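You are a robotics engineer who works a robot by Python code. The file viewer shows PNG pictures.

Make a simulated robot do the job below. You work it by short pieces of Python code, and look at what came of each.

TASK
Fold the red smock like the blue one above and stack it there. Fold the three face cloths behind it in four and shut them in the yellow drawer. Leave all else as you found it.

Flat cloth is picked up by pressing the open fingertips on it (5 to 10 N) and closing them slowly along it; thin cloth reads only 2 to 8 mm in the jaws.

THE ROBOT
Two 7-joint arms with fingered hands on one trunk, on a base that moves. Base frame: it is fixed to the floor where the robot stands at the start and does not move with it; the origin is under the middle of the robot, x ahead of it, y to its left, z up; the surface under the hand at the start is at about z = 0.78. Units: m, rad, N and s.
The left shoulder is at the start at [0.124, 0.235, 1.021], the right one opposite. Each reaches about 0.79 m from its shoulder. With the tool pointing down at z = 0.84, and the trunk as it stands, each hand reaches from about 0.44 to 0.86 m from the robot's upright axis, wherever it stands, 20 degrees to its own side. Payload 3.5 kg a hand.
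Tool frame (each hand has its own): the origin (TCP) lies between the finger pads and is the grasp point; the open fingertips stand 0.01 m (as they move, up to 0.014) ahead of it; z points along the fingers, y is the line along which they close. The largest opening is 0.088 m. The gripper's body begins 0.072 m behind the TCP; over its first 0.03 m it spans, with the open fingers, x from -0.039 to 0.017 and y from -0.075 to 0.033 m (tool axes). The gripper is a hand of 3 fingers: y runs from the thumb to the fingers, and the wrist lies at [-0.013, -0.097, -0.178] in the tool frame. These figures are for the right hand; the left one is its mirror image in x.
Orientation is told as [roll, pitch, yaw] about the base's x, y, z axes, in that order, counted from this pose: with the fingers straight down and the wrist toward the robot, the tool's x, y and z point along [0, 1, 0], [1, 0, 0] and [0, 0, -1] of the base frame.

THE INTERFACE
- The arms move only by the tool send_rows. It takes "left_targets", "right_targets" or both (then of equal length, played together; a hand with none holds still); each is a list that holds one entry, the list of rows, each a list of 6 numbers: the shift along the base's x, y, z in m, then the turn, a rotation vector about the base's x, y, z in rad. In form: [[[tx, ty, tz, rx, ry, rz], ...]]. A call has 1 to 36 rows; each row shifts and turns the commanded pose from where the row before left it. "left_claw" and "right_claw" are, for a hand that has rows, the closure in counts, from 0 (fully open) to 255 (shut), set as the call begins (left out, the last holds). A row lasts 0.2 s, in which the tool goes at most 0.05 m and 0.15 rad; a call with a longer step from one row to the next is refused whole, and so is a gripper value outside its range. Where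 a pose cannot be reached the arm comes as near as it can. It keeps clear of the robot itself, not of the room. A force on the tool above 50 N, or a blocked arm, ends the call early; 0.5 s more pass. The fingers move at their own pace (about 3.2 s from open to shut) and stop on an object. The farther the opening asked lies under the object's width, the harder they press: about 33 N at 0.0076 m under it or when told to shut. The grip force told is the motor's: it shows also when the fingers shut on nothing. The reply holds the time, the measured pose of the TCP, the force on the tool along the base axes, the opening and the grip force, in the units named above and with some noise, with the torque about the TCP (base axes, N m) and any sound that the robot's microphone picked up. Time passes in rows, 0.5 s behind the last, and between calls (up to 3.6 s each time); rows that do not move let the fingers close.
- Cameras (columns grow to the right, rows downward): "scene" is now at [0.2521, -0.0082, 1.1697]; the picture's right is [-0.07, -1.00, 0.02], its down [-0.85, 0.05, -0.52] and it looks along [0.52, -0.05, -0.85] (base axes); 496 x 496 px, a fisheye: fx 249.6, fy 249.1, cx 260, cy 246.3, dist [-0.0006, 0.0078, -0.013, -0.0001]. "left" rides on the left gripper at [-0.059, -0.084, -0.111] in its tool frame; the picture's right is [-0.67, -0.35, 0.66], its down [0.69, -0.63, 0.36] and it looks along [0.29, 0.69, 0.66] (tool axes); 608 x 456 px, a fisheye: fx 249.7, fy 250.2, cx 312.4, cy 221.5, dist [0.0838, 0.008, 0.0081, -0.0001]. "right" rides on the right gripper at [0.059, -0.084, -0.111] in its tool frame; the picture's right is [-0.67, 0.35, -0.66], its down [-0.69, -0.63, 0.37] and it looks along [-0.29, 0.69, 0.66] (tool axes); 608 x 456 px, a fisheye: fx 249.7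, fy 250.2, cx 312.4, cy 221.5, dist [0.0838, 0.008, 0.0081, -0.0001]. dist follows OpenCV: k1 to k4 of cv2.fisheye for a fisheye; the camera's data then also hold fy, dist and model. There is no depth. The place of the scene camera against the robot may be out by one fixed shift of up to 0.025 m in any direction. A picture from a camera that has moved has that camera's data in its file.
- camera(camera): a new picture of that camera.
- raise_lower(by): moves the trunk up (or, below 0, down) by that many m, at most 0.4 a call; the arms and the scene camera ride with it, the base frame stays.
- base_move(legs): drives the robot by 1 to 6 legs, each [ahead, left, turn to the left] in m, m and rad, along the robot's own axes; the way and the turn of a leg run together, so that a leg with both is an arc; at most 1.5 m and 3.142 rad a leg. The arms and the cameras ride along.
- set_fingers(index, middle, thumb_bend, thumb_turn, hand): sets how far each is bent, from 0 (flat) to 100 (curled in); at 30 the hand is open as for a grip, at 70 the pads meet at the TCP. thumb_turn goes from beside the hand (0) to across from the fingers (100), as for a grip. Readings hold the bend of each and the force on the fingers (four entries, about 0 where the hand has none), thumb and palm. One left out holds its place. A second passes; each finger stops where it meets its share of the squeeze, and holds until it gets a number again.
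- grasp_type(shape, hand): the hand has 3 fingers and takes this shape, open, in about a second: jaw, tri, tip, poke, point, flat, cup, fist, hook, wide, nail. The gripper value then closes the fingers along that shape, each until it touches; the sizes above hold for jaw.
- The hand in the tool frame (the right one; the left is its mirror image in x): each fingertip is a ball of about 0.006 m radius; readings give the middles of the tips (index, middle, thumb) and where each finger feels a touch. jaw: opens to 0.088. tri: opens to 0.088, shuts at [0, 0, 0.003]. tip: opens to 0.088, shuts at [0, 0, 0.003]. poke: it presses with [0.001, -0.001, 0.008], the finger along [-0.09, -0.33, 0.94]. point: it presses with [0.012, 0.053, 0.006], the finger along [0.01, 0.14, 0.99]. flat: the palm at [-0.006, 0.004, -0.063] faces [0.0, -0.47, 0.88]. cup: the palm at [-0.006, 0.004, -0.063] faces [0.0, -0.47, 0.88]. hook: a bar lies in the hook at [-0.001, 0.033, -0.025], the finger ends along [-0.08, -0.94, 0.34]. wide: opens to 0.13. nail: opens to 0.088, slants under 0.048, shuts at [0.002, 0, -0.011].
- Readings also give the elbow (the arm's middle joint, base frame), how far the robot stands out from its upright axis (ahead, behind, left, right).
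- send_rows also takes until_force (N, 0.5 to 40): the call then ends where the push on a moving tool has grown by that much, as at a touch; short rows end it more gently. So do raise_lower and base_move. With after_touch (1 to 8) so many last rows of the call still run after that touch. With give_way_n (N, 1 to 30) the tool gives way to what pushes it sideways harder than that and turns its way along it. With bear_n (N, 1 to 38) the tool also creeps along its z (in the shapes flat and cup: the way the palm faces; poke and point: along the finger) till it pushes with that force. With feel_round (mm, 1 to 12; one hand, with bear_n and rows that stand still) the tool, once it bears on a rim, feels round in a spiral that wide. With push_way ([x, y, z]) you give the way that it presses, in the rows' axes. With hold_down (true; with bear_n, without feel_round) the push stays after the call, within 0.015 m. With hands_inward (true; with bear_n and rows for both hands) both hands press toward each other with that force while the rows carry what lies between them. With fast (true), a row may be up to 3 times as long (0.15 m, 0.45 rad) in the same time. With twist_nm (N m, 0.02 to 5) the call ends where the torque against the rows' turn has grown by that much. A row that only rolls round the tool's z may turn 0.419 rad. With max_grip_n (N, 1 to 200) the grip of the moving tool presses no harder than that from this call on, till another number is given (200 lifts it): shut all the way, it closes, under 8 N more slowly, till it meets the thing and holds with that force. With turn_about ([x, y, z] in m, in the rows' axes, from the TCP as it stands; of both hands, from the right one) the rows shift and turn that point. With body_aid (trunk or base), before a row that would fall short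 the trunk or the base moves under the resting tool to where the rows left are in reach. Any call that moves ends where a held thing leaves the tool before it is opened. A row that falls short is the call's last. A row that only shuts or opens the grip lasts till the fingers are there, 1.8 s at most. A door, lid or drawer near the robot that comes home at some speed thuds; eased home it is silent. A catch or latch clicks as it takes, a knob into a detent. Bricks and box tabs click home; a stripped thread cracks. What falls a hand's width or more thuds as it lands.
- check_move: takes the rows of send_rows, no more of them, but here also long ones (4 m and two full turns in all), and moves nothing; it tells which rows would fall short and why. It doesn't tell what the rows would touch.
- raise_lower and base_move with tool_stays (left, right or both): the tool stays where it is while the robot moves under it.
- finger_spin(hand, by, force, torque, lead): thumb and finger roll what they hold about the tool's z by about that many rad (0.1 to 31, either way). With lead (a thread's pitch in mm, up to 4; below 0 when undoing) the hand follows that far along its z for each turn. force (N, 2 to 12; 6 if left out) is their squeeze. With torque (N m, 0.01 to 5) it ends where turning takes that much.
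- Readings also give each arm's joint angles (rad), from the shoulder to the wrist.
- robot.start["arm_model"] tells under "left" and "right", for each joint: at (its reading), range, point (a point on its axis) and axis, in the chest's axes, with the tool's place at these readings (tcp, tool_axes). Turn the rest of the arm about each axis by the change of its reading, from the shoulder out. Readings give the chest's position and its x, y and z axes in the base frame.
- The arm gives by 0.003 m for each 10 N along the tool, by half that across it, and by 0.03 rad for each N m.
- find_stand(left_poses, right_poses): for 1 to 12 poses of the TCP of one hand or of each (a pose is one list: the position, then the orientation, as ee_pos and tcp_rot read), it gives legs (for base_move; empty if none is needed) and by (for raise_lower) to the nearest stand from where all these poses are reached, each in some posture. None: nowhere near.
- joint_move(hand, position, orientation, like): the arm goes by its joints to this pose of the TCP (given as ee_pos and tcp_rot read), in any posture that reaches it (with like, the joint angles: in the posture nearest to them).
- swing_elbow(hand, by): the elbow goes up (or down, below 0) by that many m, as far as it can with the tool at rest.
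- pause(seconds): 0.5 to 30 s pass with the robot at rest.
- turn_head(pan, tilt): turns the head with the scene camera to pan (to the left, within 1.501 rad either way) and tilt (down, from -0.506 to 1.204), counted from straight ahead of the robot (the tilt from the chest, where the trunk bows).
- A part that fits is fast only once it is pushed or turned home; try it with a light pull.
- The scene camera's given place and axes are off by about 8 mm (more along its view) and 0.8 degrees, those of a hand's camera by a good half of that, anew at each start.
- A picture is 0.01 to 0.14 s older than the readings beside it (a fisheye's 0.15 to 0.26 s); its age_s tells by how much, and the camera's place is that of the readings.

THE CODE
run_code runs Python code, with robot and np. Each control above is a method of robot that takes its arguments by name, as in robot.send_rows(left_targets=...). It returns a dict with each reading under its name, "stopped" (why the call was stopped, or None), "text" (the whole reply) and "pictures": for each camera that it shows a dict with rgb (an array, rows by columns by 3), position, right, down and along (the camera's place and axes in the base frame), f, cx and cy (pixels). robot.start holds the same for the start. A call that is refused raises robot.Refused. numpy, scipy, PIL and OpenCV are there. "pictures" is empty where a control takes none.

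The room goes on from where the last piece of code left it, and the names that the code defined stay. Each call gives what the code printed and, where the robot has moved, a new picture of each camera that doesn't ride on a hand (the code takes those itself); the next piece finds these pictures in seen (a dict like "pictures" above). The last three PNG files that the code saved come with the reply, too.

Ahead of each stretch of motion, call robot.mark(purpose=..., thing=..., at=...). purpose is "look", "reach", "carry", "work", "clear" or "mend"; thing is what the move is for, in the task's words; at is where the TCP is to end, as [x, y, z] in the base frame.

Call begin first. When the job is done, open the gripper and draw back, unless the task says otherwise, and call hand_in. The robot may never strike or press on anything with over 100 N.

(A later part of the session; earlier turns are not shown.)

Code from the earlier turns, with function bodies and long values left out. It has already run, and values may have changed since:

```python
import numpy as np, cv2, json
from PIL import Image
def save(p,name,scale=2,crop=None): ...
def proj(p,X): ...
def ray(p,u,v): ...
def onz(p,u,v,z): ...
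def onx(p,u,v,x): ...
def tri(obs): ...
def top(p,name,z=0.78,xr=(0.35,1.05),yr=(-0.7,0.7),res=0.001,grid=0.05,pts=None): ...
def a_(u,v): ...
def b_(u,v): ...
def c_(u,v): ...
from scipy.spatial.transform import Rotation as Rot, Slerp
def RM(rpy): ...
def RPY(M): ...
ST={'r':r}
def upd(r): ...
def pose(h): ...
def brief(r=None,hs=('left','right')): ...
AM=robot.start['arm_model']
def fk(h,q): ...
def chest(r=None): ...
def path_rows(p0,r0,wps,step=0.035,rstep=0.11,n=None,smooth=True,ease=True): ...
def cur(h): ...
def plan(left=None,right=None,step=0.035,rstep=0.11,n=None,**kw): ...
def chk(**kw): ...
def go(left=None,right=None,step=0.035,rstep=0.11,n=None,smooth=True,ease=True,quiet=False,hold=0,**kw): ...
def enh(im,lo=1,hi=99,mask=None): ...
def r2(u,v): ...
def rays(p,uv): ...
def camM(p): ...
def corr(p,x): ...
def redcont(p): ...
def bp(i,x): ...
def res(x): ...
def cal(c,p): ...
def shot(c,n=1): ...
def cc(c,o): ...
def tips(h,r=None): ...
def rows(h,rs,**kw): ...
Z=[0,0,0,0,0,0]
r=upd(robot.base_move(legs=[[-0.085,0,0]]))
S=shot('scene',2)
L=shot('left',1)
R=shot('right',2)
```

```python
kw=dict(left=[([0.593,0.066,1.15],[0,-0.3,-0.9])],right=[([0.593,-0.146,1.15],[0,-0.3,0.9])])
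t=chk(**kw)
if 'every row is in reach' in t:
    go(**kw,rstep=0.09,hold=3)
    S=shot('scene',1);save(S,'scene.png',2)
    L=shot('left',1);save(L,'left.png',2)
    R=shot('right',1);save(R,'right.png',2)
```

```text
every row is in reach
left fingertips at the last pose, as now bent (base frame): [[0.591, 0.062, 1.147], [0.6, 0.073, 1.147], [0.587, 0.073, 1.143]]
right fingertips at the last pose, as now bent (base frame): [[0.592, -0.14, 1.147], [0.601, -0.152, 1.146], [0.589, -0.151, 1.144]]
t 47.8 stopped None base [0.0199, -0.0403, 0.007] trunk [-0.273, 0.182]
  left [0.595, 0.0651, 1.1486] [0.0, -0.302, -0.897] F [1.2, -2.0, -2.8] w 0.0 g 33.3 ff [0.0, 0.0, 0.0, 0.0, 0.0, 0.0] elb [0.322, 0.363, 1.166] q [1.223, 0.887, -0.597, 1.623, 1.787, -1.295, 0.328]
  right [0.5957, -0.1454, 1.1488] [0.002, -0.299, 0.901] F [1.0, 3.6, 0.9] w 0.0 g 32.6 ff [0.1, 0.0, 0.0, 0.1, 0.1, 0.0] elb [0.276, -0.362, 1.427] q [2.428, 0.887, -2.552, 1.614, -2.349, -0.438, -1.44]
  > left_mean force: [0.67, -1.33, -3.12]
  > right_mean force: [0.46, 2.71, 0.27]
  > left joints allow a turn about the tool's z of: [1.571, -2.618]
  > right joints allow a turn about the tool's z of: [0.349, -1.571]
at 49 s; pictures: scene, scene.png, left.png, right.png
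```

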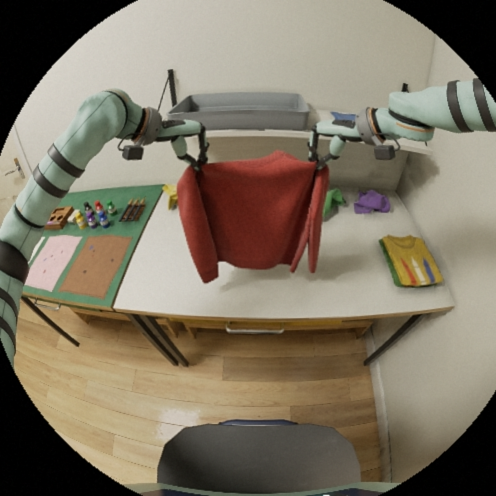

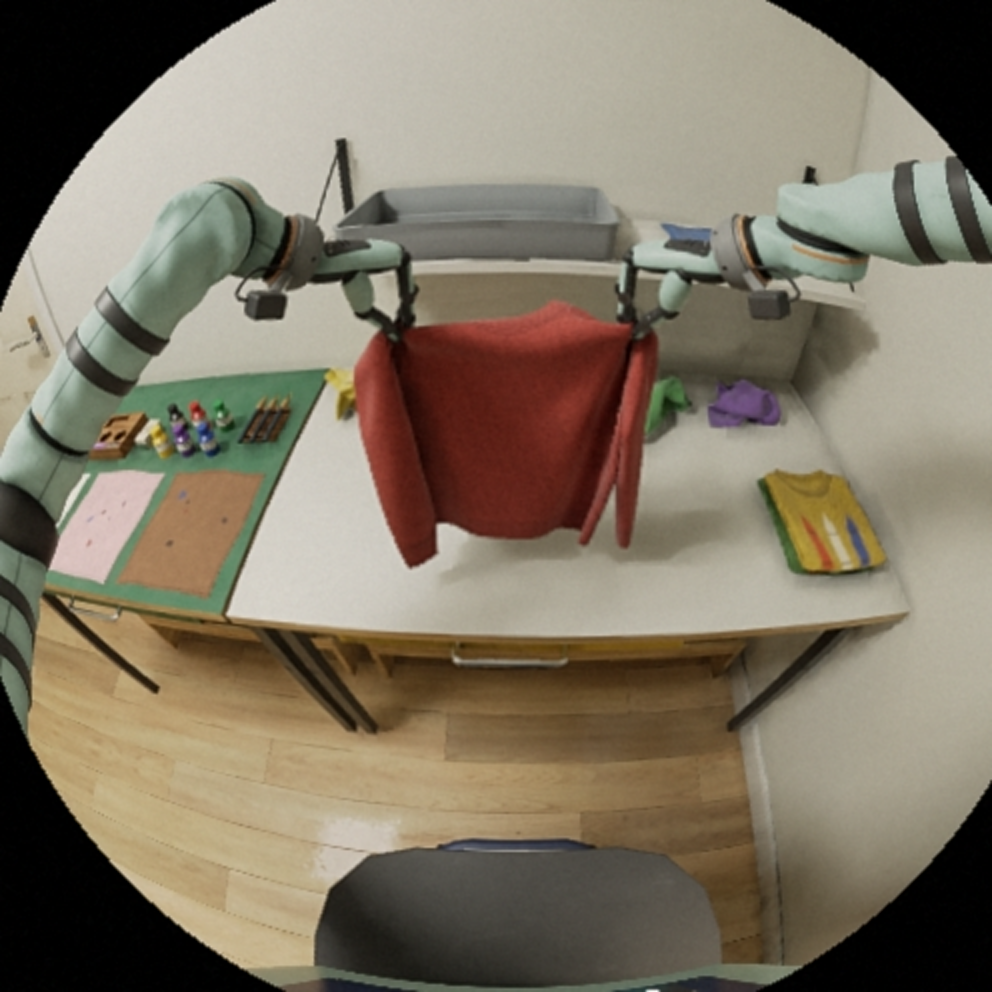

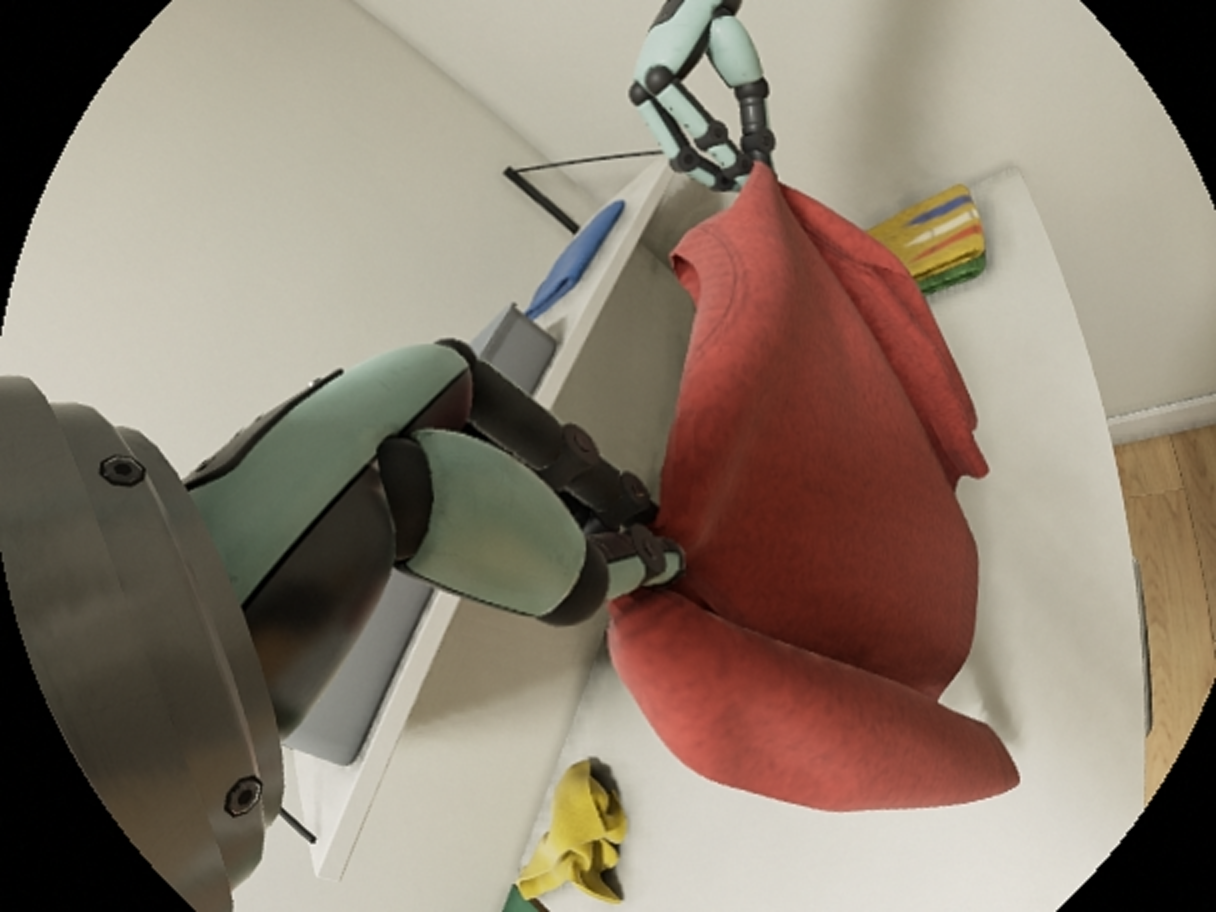

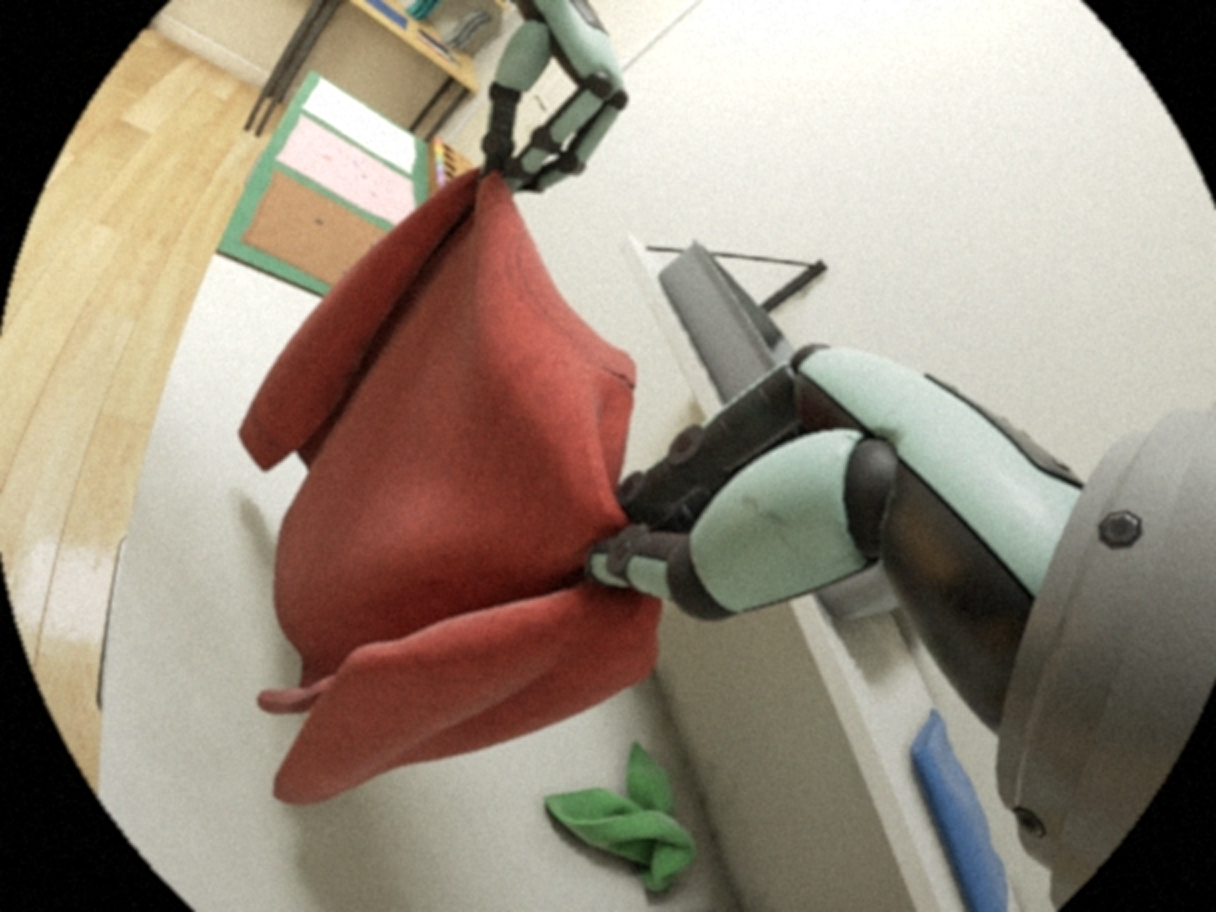

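```python
def simchain(rws,x0=0.595,z0=1.149,Lc=0.31,N=12,c1=0.5,c2=1.0,mu=0.5,tau=0.06):
    dt=0.002;l=Lc/N;X=np.stack([np.full(N+1,x0),z0-l*np.arange(N+1)],1);V=np.zeros_like(X)
    aims=np.r_[[[x0,z0]],np.array([x0,z0])+np.cumsum(rws,0)];T=np.arange(len(aims))*0.2
    f1=X[0].copy();f2=f1.copy();out=[]
    for k in range(int((T[-1]+0.6)/dt)):
        t=k*dt;a=np.array([np.interp(t,T,aims[:,0]),np.interp(t,T,aims[:,1])]);f1+=(a-f1)*dt/tau;f2+=(f1-f2)*dt/tau
        tg=np.gradient(X,axis=0);tg/=np.linalg.norm(tg,axis=1)[:,None];n=np.stack([-tg[:,1],tg[:,0]],1);vn=(V*n).sum(1)
        V+=dt*(np.array([0,-9.81])-c1*V-c2*(np.abs(vn)*vn)[:,None]*n);Y=X+V*dt;Y[0]=f2
        w=np.ones(N+1);w[0]=0
        for it in range(6):
            for o in(0,1):
                i=np.arange(o,N,2);d=Y[i+1]-Y[i];ln=np.linalg.norm(d,axis=1);c=((ln-l)/ln/(w[i]+w[i+1]))[:,None]*d
                Y[i]+=c*w[i,None];Y[i+1]-=c*w[i+1,None]
        pen=np.maximum(0.785-Y[:,1],0);Y[:,1]+=pen;dx=Y[:,0]-X[:,0];Y[:,0]-=np.sign(dx)*np.minimum(np.abs(dx),mu*pen)
        V=(Y-X)/dt;X=Y
        if k%50==0: out.append(X.copy())
    return np.array(out)
cands={'A':[(.09,0),(.09,0),(0,-.04),(-.04,-.07),(-.06,-.07),(-.06,-.07),(-.04,-.06),(-.03,-.035)],
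'B':[(.05,0),(.13,0),(0,-.03),(-.03,-.09),(-.07,-.08),(-.06,-.07),(-.04,-.05),(-.03,-.025)],
'C':[(.09,0),(.09,-.02),(0,-.08),(-.04,-.08),(-.06,-.07),(-.06,-.05),(-.04,-.03),(-.03,-.015)],
'D':[(.09,0),(.09,-.01),(-.02,-.06),(-.06,-.09),(-.06,-.08),(-.04,-.06),(-.03,-.03),(-.02,-.015)],
'E':[(.045,0),(.045,0),(.045,0),(.045,0),(0,-.05),(-.02,-.045),(-.035,-.035),(-.035,-.035),(-.035,-.035),(-.035,-.035),(-.035,-.035),(-.02,-.04),(-.015,-.035)]}
im=np.full((900,1500,3),255,np.uint8)
for j,(k,c) in enumerate(cands.items()):
    o=[]
    for i,(c1,c2) in enumerate([(0.3,0.5),(0.8,3.0)]):
        tr=simchain(np.array(c),c1=c1,c2=c2);o.append((tr[:,-1,0].max().round(3),tr[-1,-1,0].round(3),tr[-1,0].round(3)))
        for X in tr: cv2.polylines(im,[np.stack([(X[:,0]-0.5)*600+j*300,(1.2-X[:,1])*600+i*400],1).astype(np.int32)],False,(0,0,200),1)
    print(k,o)
Image.fromarray(im).save('a.png')
```

```text
A [(np.float64(0.918), np.float64(0.808), array([0.545, 0.804])), (np.float64(0.87), np.float64(0.846), array([0.545, 0.804]))]
B [(np.float64(0.926), np.float64(0.847), array([0.545, 0.804])), (np.float64(0.881), np.float64(0.852), array([0.545, 0.804]))]
C [(np.float64(0.841), np.float64(0.748), array([0.545, 0.804])), (np.float64(0.779), np.float64(0.696), array([0.545, 0.804]))]
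D [(np.float64(0.907), np.float64(0.832), array([0.545, 0.804])), (np.float64(0.82), np.float64(0.8), array([0.545, 0.804]))]
E [(np.float64(0.813), np.float64(0.786), array([0.545, 0.804])), (np.float64(0.81), np.float64(0.805), array([0.545, 0.804]))]
at 49 s; pictures: a.png
```

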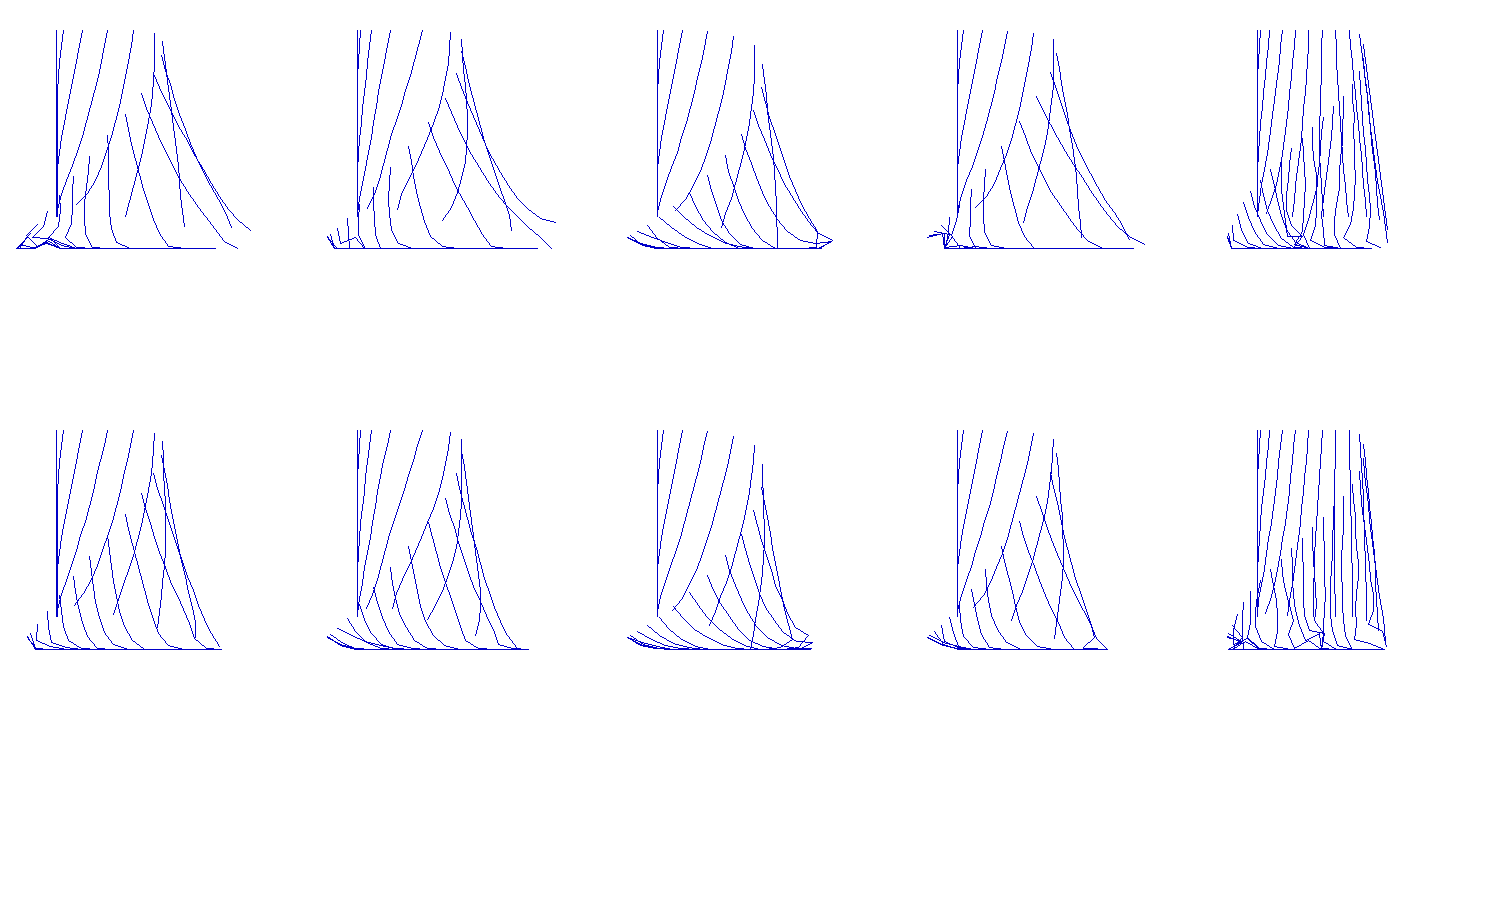

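```python
go(left=[([0.59,0.066,1.15],[0,-0.55,-0.15])],right=[([0.59,-0.146,1.15],[0,-0.55,0.15])],rstep=0.1,hold=2)
B=[(.055,0),(.135,0),(0,-.03),(-.03,-.09),(-.07,-.08),(-.05,-.05)]
rs=[[a,0,b,0,0,0] for a,b in B]
print(robot.check_move(left_targets=[rs],right_targets=[rs])['text'])
S=shot('scene',1);L=shot('left',1);R=shot('right',1);save(S,'scene.png',2)
```

```text
t 52.7 stopped None base [0.0199, -0.0403, 0.007] trunk [-0.273, 0.182]
  left [0.5896, 0.0664, 1.151] [0.003, -0.546, -0.159] F [1.2, -0.6, -4.2] w 0.0 g 33.3 ff [0.0, 0.0, 0.1, 0.1, 0.1, 0.0] elb [0.323, 0.353, 1.14] q [1.166, 0.829, -0.695, 2.033, 0.937, -1.665, 1.524]
  right [0.5895, -0.146, 1.1506] [-0.007, -0.532, 0.187] F [3.2, 1.0, 1.1] w 0.0 g 33.0 ff [0.0, 0.1, 0.0, 0.0, 0.0, 0.0] elb [0.287, -0.417, 1.376] q [2.162, 1.07, -1.983, 2.042, -2.859, 1.03, -1.552]
  > left_mean force: [1.28, -0.52, -4.13]
  > right_mean force: [2.54, 0.72, 0.05]
  > left joints allow a turn about the tool's z of: [5.061, -1.571]
  > right joints allow a turn about the tool's z of: [5.76, -3.142]
right hand would fall short: row 5, 6 (row 5: joint 5 at its end (1 is at the shoulder); short by 0.107 m and 0.0 rad; another posture of the arm reaches the last pose; with body_aid the robot looks for a place from which the rows are in reach)
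left fingertips at the last pose, as now bent (base frame): [[0.631, 0.06, 0.899], [0.628, 0.076, 0.897], [0.622, 0.065, 0.893]]
right fingertips at the last pose, as now bent (base frame): [[0.632, -0.14, 0.899], [0.63, -0.155, 0.898], [0.623, -0.146, 0.893]]
at 53 s; pictures: scene, scene.png
```

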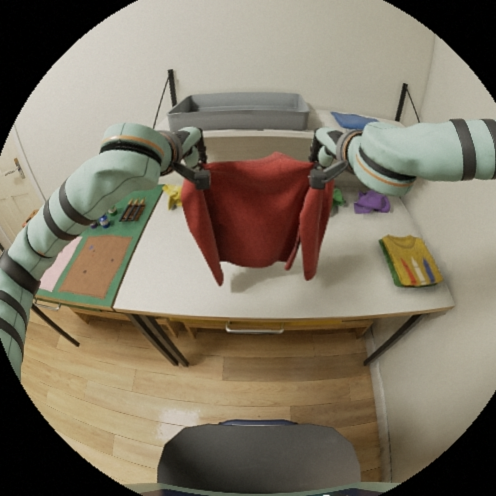

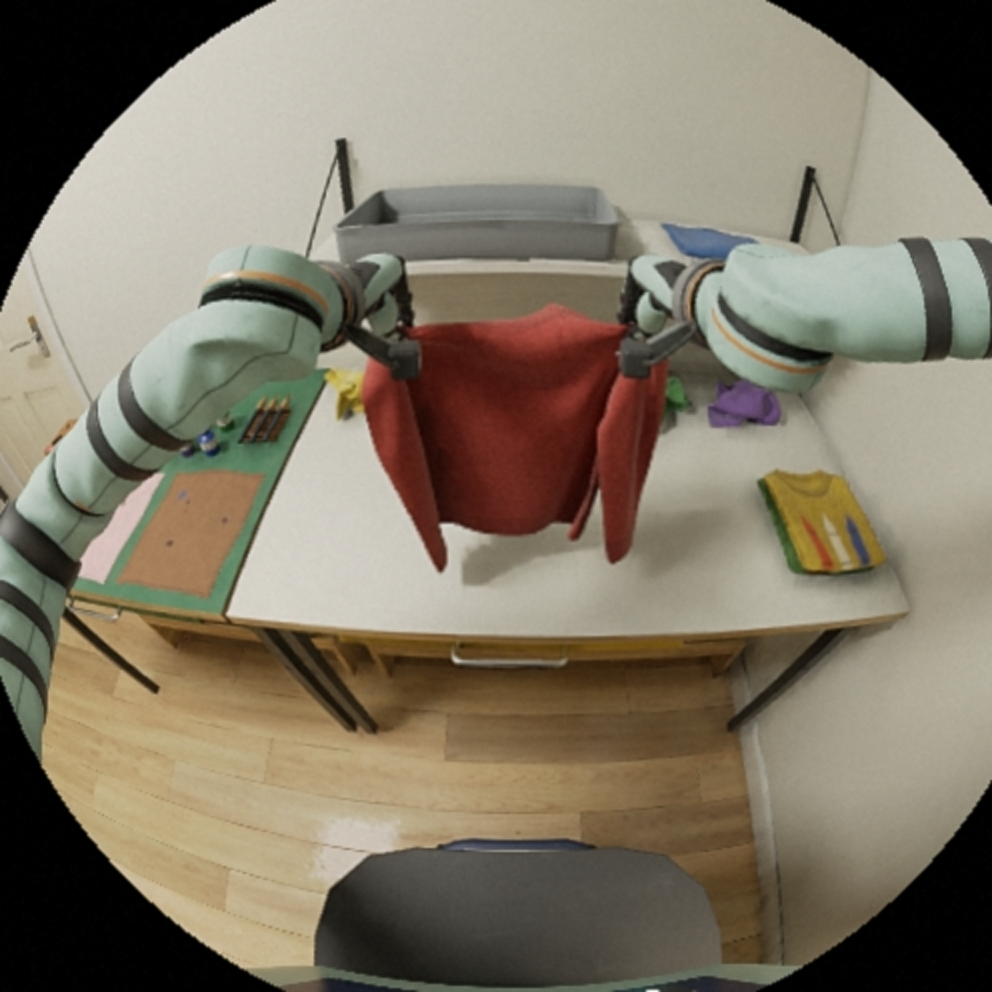

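```python
def ik(h,p,M,q0,ch=None,it=40,lim=True,margin=0.0):
    c,C=ch or chest();pt=C.T@(np.array(p)-c);Mt=C.T@M;q=np.array(q0,float);rg=np.array(AM[h]['range'])
    lo=rg[:,0]+margin;hi=rg[:,1]-margin
    for k in range(it):
        t,Mc,pts,ax=fk(h,q);e=np.r_[pt-t,0.3*Rot.from_matrix(Mt@Mc.T).as_rotvec()]
        if np.linalg.norm(e)<3e-4: break
        J=np.r_[np.cross(ax,t-pts).T,0.3*ax.T]
        dq=J.T@np.linalg.solve(J@J.T+1e-4*np.eye(6),e)
        if lim:
            blk=((q+dq<lo)&(dq<0))|((q+dq>hi)&(dq>0))
            if blk.any():
                J2=J*(~blk);d0=np.where(blk,np.clip(q+dq,lo,hi)-q,0);dq=d0+J2.T@np.linalg.solve(J2@J2.T+1e-4*np.eye(6),e-J@d0)
        q+=dq*min(1,0.3/max(np.abs(dq).max(),1e-9))
        if lim: q=np.clip(q,lo,hi)
    return q,np.linalg.norm(e),c+pts@C.T
for pit,yaw in[(-0.55,0.15),(-0.3,0.15),(0,0.15),(0,0),(0.15,0),(-0.2,-0.1)]:
    q=np.array(ST['r']['right_joint angles']);p=np.array([0.59,-0.146,1.15]);out=[]
    seq=B+[(-.04,-.05),(-.04,-.05)]
    for i,(a,b) in enumerate(seq):
        p=p+[a,0,b];f=np.clip((i-1)/4,0,1);q,e,pts=ik('right',p,RM([0,-0.55+(pit+0.55)*f,0.15+(yaw-0.15)*f]),q);out.append(round(e,3))
    print(pit,yaw,np.array(out),q.round(2),pts[3].round(2))
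for pit in(-0.3,-0.1,0.05):
    d=(pit+0.55)/4
    rs=[[a,0,b,0,(d if i>=2 else 0),0] for i,(a,b) in enumerate(B)]+[[-.04,0,-.05,0,0,0],[-.04,0,-.05,0,0,0]]
    print(pit,robot.check_move(left_targets=[rs],right_targets=[rs])['text'])
```

```text
-0.55 0.15 [0.    0.    0.    0.006 0.057 0.072 0.088 0.102] [ 1.83  0.07 -2.57  1.49 -2.86  1.16 -0.81] [ 0.36 -0.18  1.21]
-0.3 0.15 [0.    0.    0.    0.    0.003 0.032 0.074 0.12 ] [ 1.85  0.19 -2.57  1.56 -2.86  0.92 -0.78] [ 0.36 -0.17  1.24]
0 0.15 [0. 0. 0. 0. 0. 0. 0. 0.] [ 1.63  0.57 -2.2   1.55 -2.78  0.73 -1.32] [ 0.37 -0.33  1.2 ]
0 0 [0. 0. 0. 0. 0. 0. 0. 0.] [ 1.68  0.5  -2.27  1.54 -2.71  0.8  -1.18] [ 0.37 -0.3   1.21]
0.15 0 [0. 0. 0. 0. 0. 0. 0. 0.] [ 1.74  0.45 -2.34  1.45 -2.28  0.6  -1.39] [ 0.38 -0.29  1.22]
-0.2 -0.1 [0.    0.    0.    0.    0.    0.    0.    0.005] [ 1.82  0.24 -2.57  1.58 -2.86  0.97 -0.66] [ 0.37 -0.22  1.23]
-0.3 right hand would fall short: row 6, 7, 8 (row 6: joint 5 at its end (1 is at the shoulder); short by 0.07 m and 0.07 rad; another posture of the arm reaches the last pose; with body_aid the robot looks for a place from which the rows are in reach)
left fingertips at the last pose, as now bent (base frame): [[0.55, 0.06, 0.798], [0.547, 0.076, 0.797], [0.54, 0.065, 0.795]]
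right fingertips at the last pose, as now bent (base frame): [[0.551, -0.14, 0.799], [0.55, -0.155, 0.798], [0.542, -0.146, 0.795]]
-0.1 right hand would fall short: row 8 (row 8: joint 5 at its end (1 is at the shoulder); short by 0.041 m and 0.0 rad; another posture of the arm reaches the last pose; with body_aid the robot looks for a place from which the rows are in reach)
left fingertips at the last pose, as now bent (base frame): [[0.55, 0.06, 0.798], [0.547, 0.076, 0.798], [0.539, 0.065, 0.797]]
right fingertips at the last pose, as now bent (base frame): [[0.551, -0.14, 0.798], [0.549, -0.155, 0.798], [0.541, -0.146, 0.797]]
0.05 every row is in reach
left fingertips at the last pose, as now bent (base frame): [[0.549, 0.06, 0.798], [0.546, 0.076, 0.798], [0.539, 0.065, 0.798]]
right fingertips at the last pose, as now bent (base frame): [[0.55, -0.14, 0.798], [0.549, -0.155, 0.798], [0.54, -0.146, 0.798]]
at 53 s; pictures: scene
```

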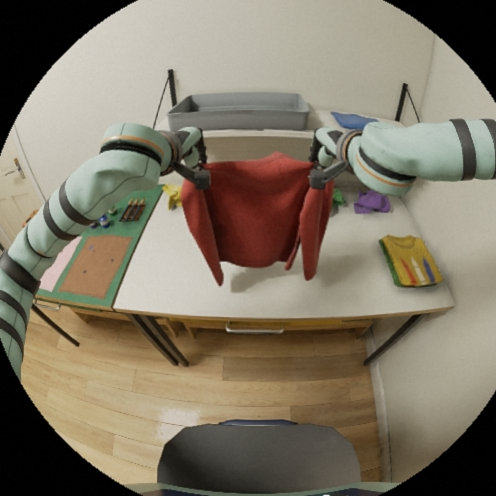

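```python
robot.mark(purpose="work",thing="red smock: lay it face down",at=[0.55,-0.146,0.80])
d=0.6/4
rs=[[a,0,b,0,(d if i>=2 else 0),0] for i,(a,b) in enumerate(B)]
r=rows('both',rs,fast=True)
S=shot('scene',1);save(S,'scene.png',2)
L=shot('left',1);save(L,'left.png',2)
top(S,'a.png',z=0.785,xr=(0.42,1.1),yr=(-0.5,0.4),res=0.0008)
```

```text
t 55.4 stopped None base [0.0199, -0.0403, 0.007] trunk [-0.273, 0.182]
  left [0.6286, 0.0673, 0.9012] [-0.084, 0.044, -0.129] F [-1.3, -0.4, -1.8] w 0.0 g 32.7 ff [0.0, 0.0, 0.1, 0.0, 0.0, 0.1] elb [0.327, 0.299, 1.079] q [1.066, 0.597, -0.89, 1.361, 1.122, -1.337, 1.173]
  right [0.6293, -0.1464, 0.901] [0.103, 0.056, 0.16] F [1.8, 0.1, 0.3] w 0.0 g 33.1 ff [0.0, 0.0, 0.0, 0.0, 0.1, 0.1] elb [0.367, -0.333, 1.26] q [1.792, 0.642, -2.154, 1.344, -1.897, 0.473, -1.998]
  > left joints allow a turn about the tool's z of: [1.396, -1.396]
  > right joints allow a turn about the tool's z of: [1.571, -0.175]
at 56 s; pictures: scene, scene.png, left.png, a.png
```

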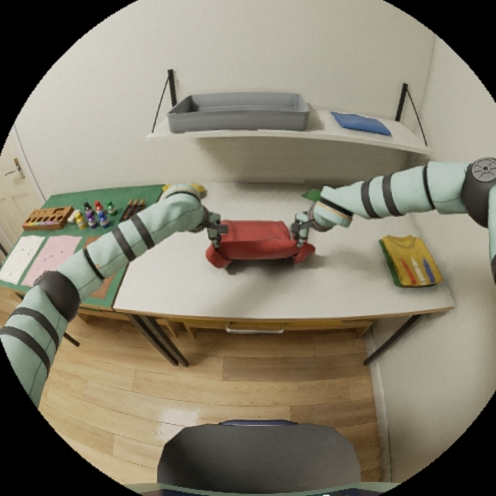

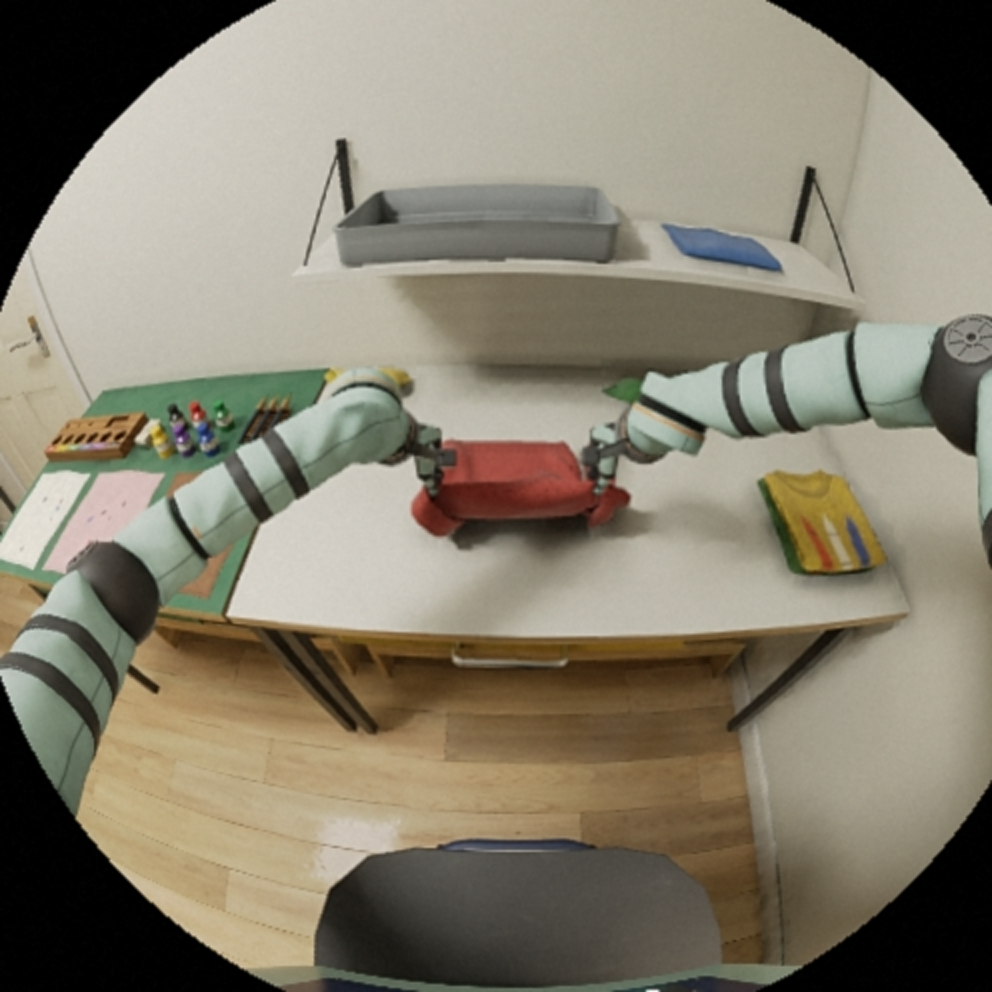

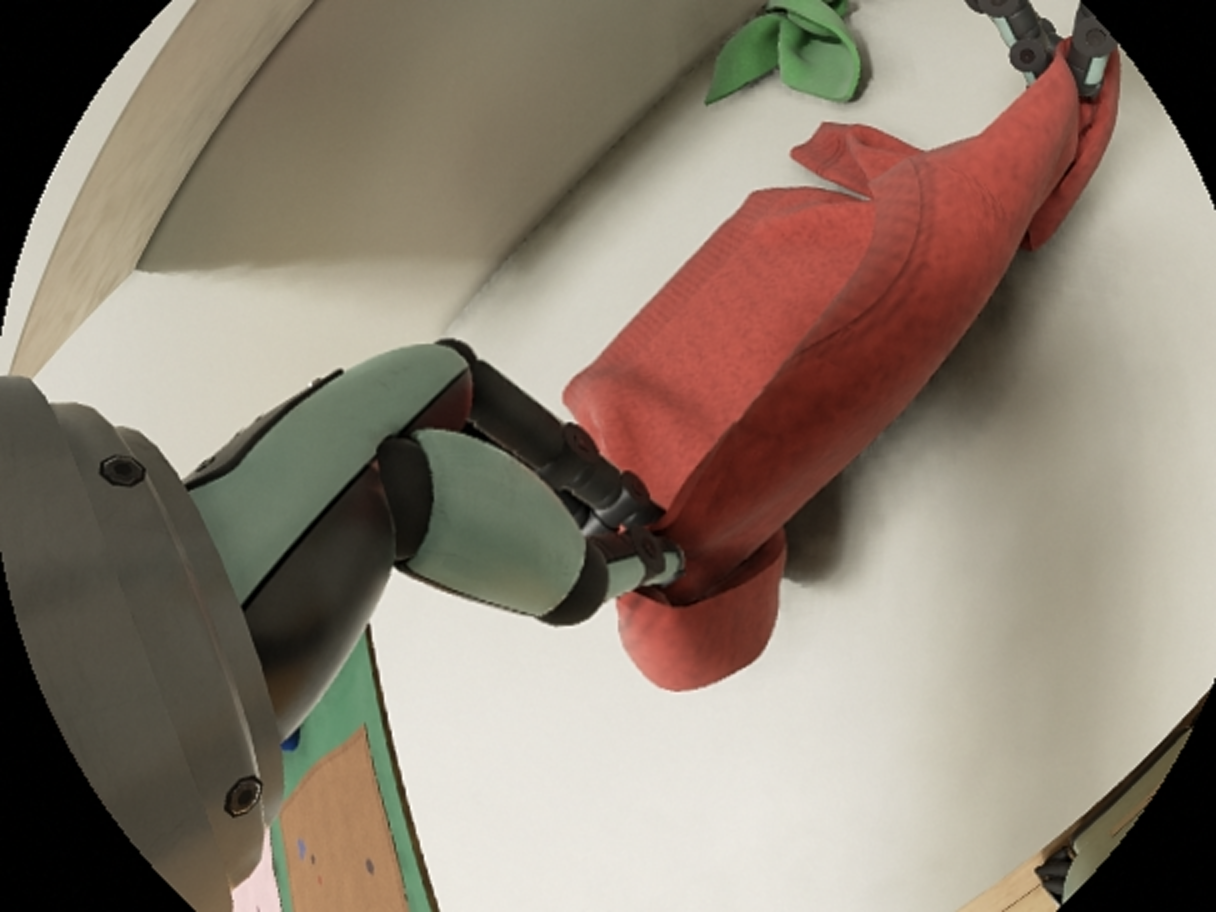

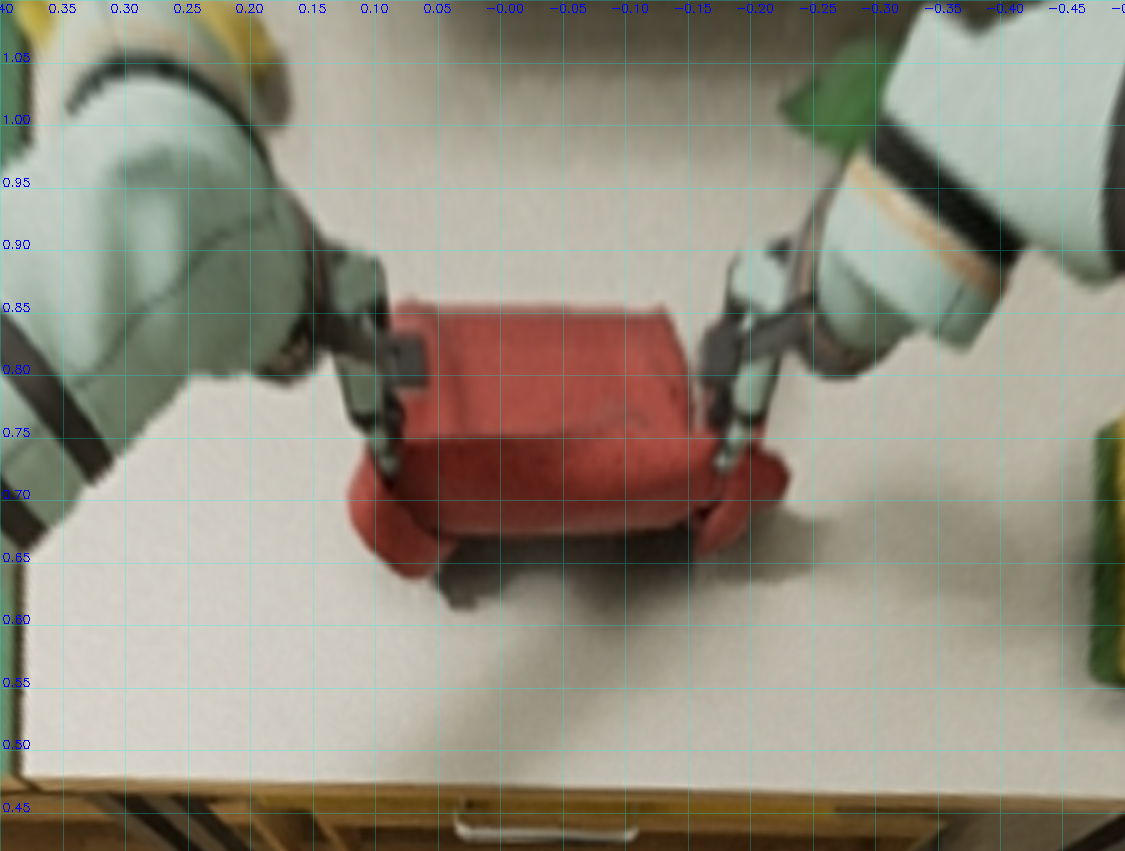

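```python
kw=dict(left=[([0.575,0.066,0.845],[0,-0.2,-0.1]),([0.535,0.066,0.803],[0,-0.5,0])],right=[([0.575,-0.146,0.845],[0.05,0.03,0.1]),([0.535,-0.146,0.803],[0,0.0,0.0])])
t=chk(**kw)
if 'every row is in reach' in t:
    go(**kw,step=0.025)
    S=shot('scene',1);L=shot('left',1);R=shot('right',2);save(L,'left.png',2);save(R,'right.png',2)
    top(S,'a.png',z=0.785,xr=(0.42,1.1),yr=(-0.5,0.4),res=0.0008)
```

```text
every row is in reach
left fingertips at the last pose, as now bent (base frame): [[0.538, 0.059, 0.8], [0.532, 0.074, 0.8], [0.528, 0.063, 0.795]]
right fingertips at the last pose, as now bent (base frame): [[0.537, -0.14, 0.799], [0.533, -0.155, 0.8], [0.526, -0.145, 0.799]]
t 58.4 stopped None base [0.0199, -0.0403, 0.007] trunk [-0.273, 0.182]
  left [0.5362, 0.0651, 0.8025] [-0.004, -0.492, -0.005] F [-0.3, -0.8, -2.0] w 0.0 g 33.3 ff [0.0, 0.0, 0.0, 0.0, 0.0, 0.1] elb [0.216, 0.32, 0.965] q [0.567, 0.55, -1.03, 1.71, -0.094, -1.276, 1.803]
  right [0.5349, -0.1456, 0.803] [0.0, -0.002, 0.0] F [2.6, 1.3, 0.1] w 0.0 g 33.0 ff [0.0, 0.1, 0.1, 0.0, 0.1, 0.1] elb [0.371, -0.332, 1.203] q [1.618, 0.583, -2.145, 1.641, -2.796, 0.949, -1.297]
  > left joints allow a turn about the tool's z of: [5.585, -1.222]
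  > right joints allow a turn about the tool's z of: [2.094, -2.269]
at 58 s; pictures: scene, left.png, right.png, a.png
```

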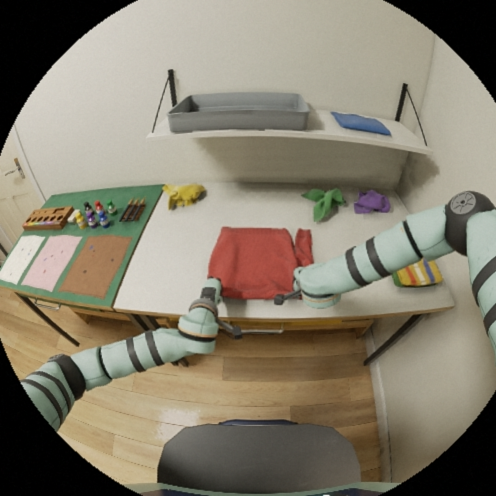

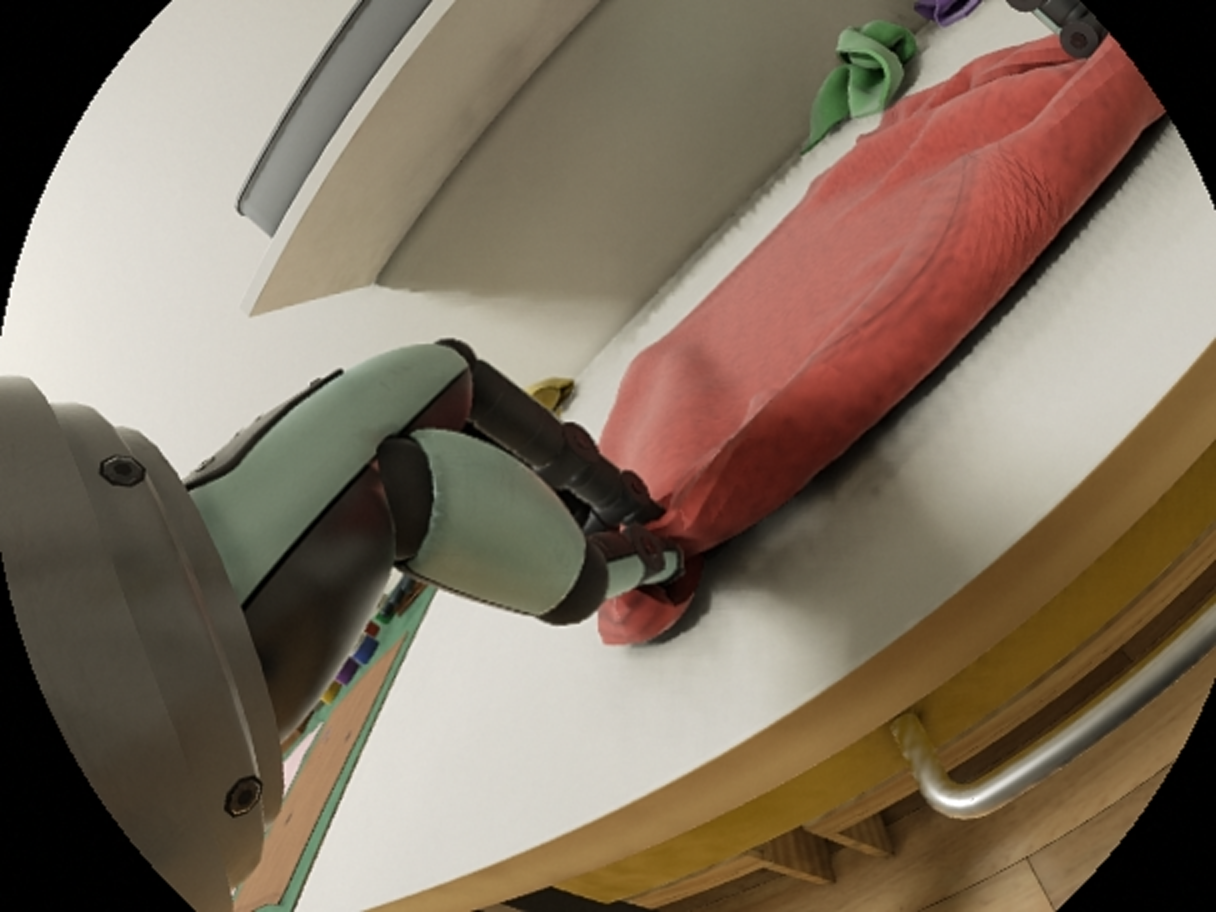

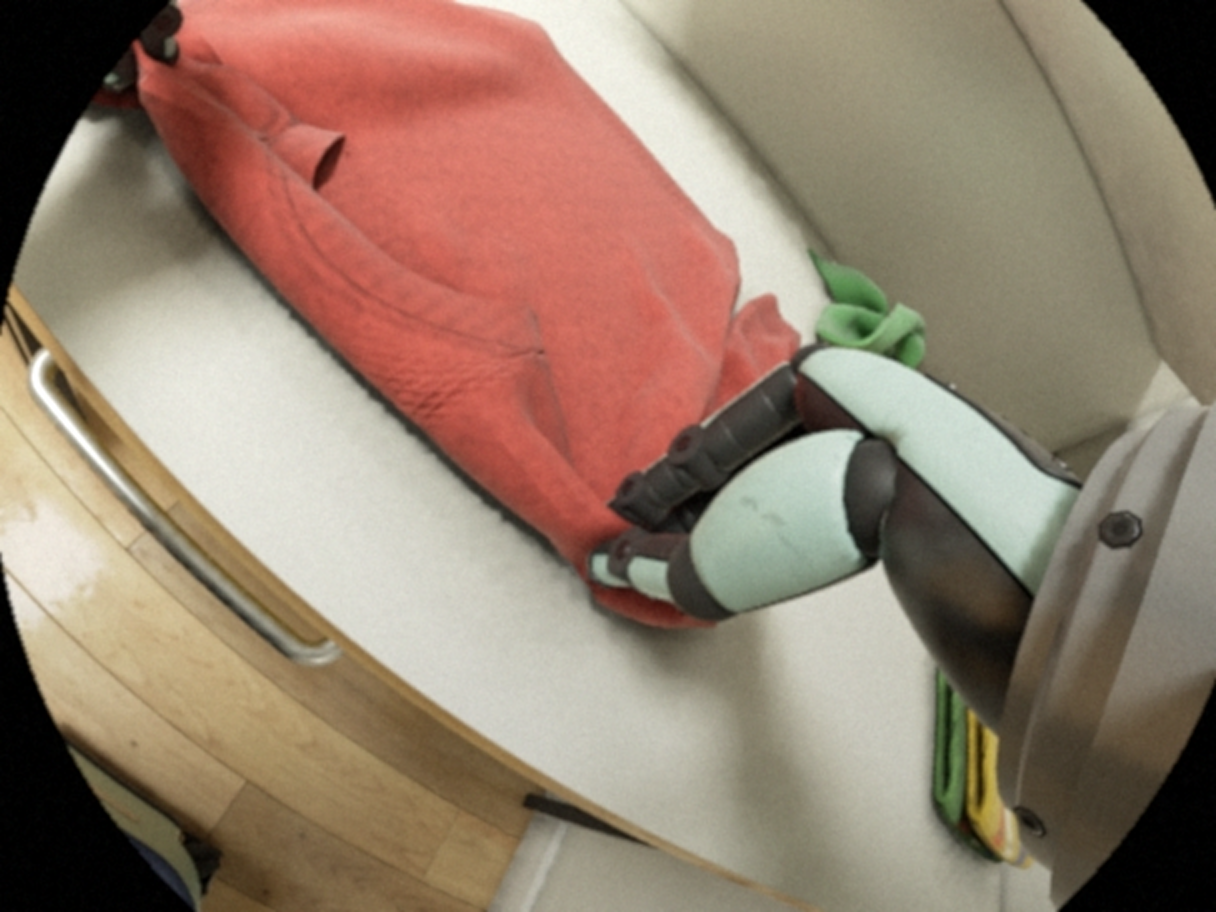

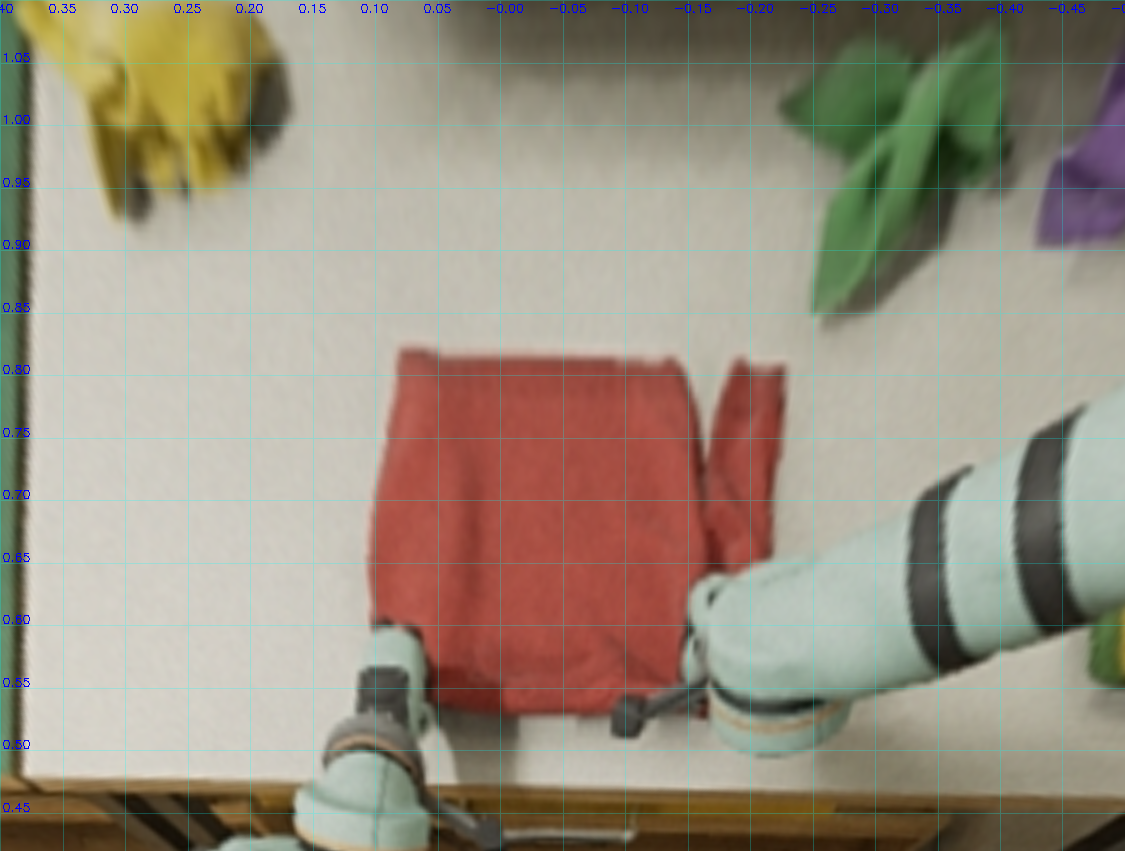

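```python
robot.mark(purpose="clear",thing="red smock",at=[0.52,-0.20,0.90])
r=rows('both',[Z]*3,left_claw=150,right_claw=150)
go(left=[([0.52,0.068,0.84],None),([0.52,0.14,0.92],[0,-0.1,0])],right=[([0.52,-0.148,0.84],None),([0.52,-0.26,0.92],[0,0.05,0])],step=0.03)
S=shot('scene',3);L=shot('left',1);R=shot('right',3);save(L,'left.png',2);save(R,'right.png',2)
top(S,'a.png',z=0.785,xr=(0.42,0.95),yr=(-0.4,0.3),res=0.0006)
```

```text
t 60.0 stopped None base [0.0199, -0.0403, 0.007] trunk [-0.273, 0.182]
  left [0.5362, 0.0652, 0.8024] [-0.004, -0.492, -0.005] F [-0.1, -0.7, -3.1] w 0.0372 g 0.0 ff [0.0, 0.0, 0.0, 0.0, 0.1, 0.0] elb [0.216, 0.32, 0.965] q [0.567, 0.55, -1.03, 1.71, -0.094, -1.276, 1.803]
  right [0.535, -0.1457, 0.803] [0.0, 0.0, 0.0] F [2.4, 0.9, 0.0] w 0.0368 g 0.0 ff [0.0, 0.0, 0.1, 0.1, 0.2, 0.0] elb [0.371, -0.332, 1.203] q [1.62, 0.583, -2.145, 1.641, -2.796, 0.949, -1.299]
  > left_mean force: [-0.05, -0.73, -2.76]
  > right_mean force: [2.48, 1.08, -0.02]
  > left joints allow a turn about the tool's z of: [5.585, -1.222]
  > right joints allow a turn about the tool's z of: [2.094, -2.269]
t 62.0 stopped None base [0.0199, -0.0403, 0.007] trunk [-0.273, 0.182]
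  left [0.5197, 0.1407, 0.9204] [0.003, -0.105, 0.002] F [0.6, -0.8, -2.9] w 0.0372 g 0.1 ff [0.0, 0.0, 0.0, 0.0, 0.0, 0.0] elb [0.24, 0.383, 1.032] q [0.682, 0.81, -0.689, 2.042, 0.918, -1.71, 1.538]
  right [0.5196, -0.2601, 0.9201] [0.002, 0.052, 0.003] F [0.9, -0.2, -0.3] w 0.0368 g 0.0 ff [0.0, 0.0, 0.0, 0.0, 0.0, 0.0] elb [0.308, -0.444, 1.303] q [1.864, 1.079, -2.201, 1.972, -2.56, 0.813, -1.599]
  > left joints allow a turn about the tool's z of: [5.236, -1.396]
  > right joints allow a turn about the tool's z of: [5.411, -0.698]
at 62 s; pictures: scene, left.png, right.png, a.png
```

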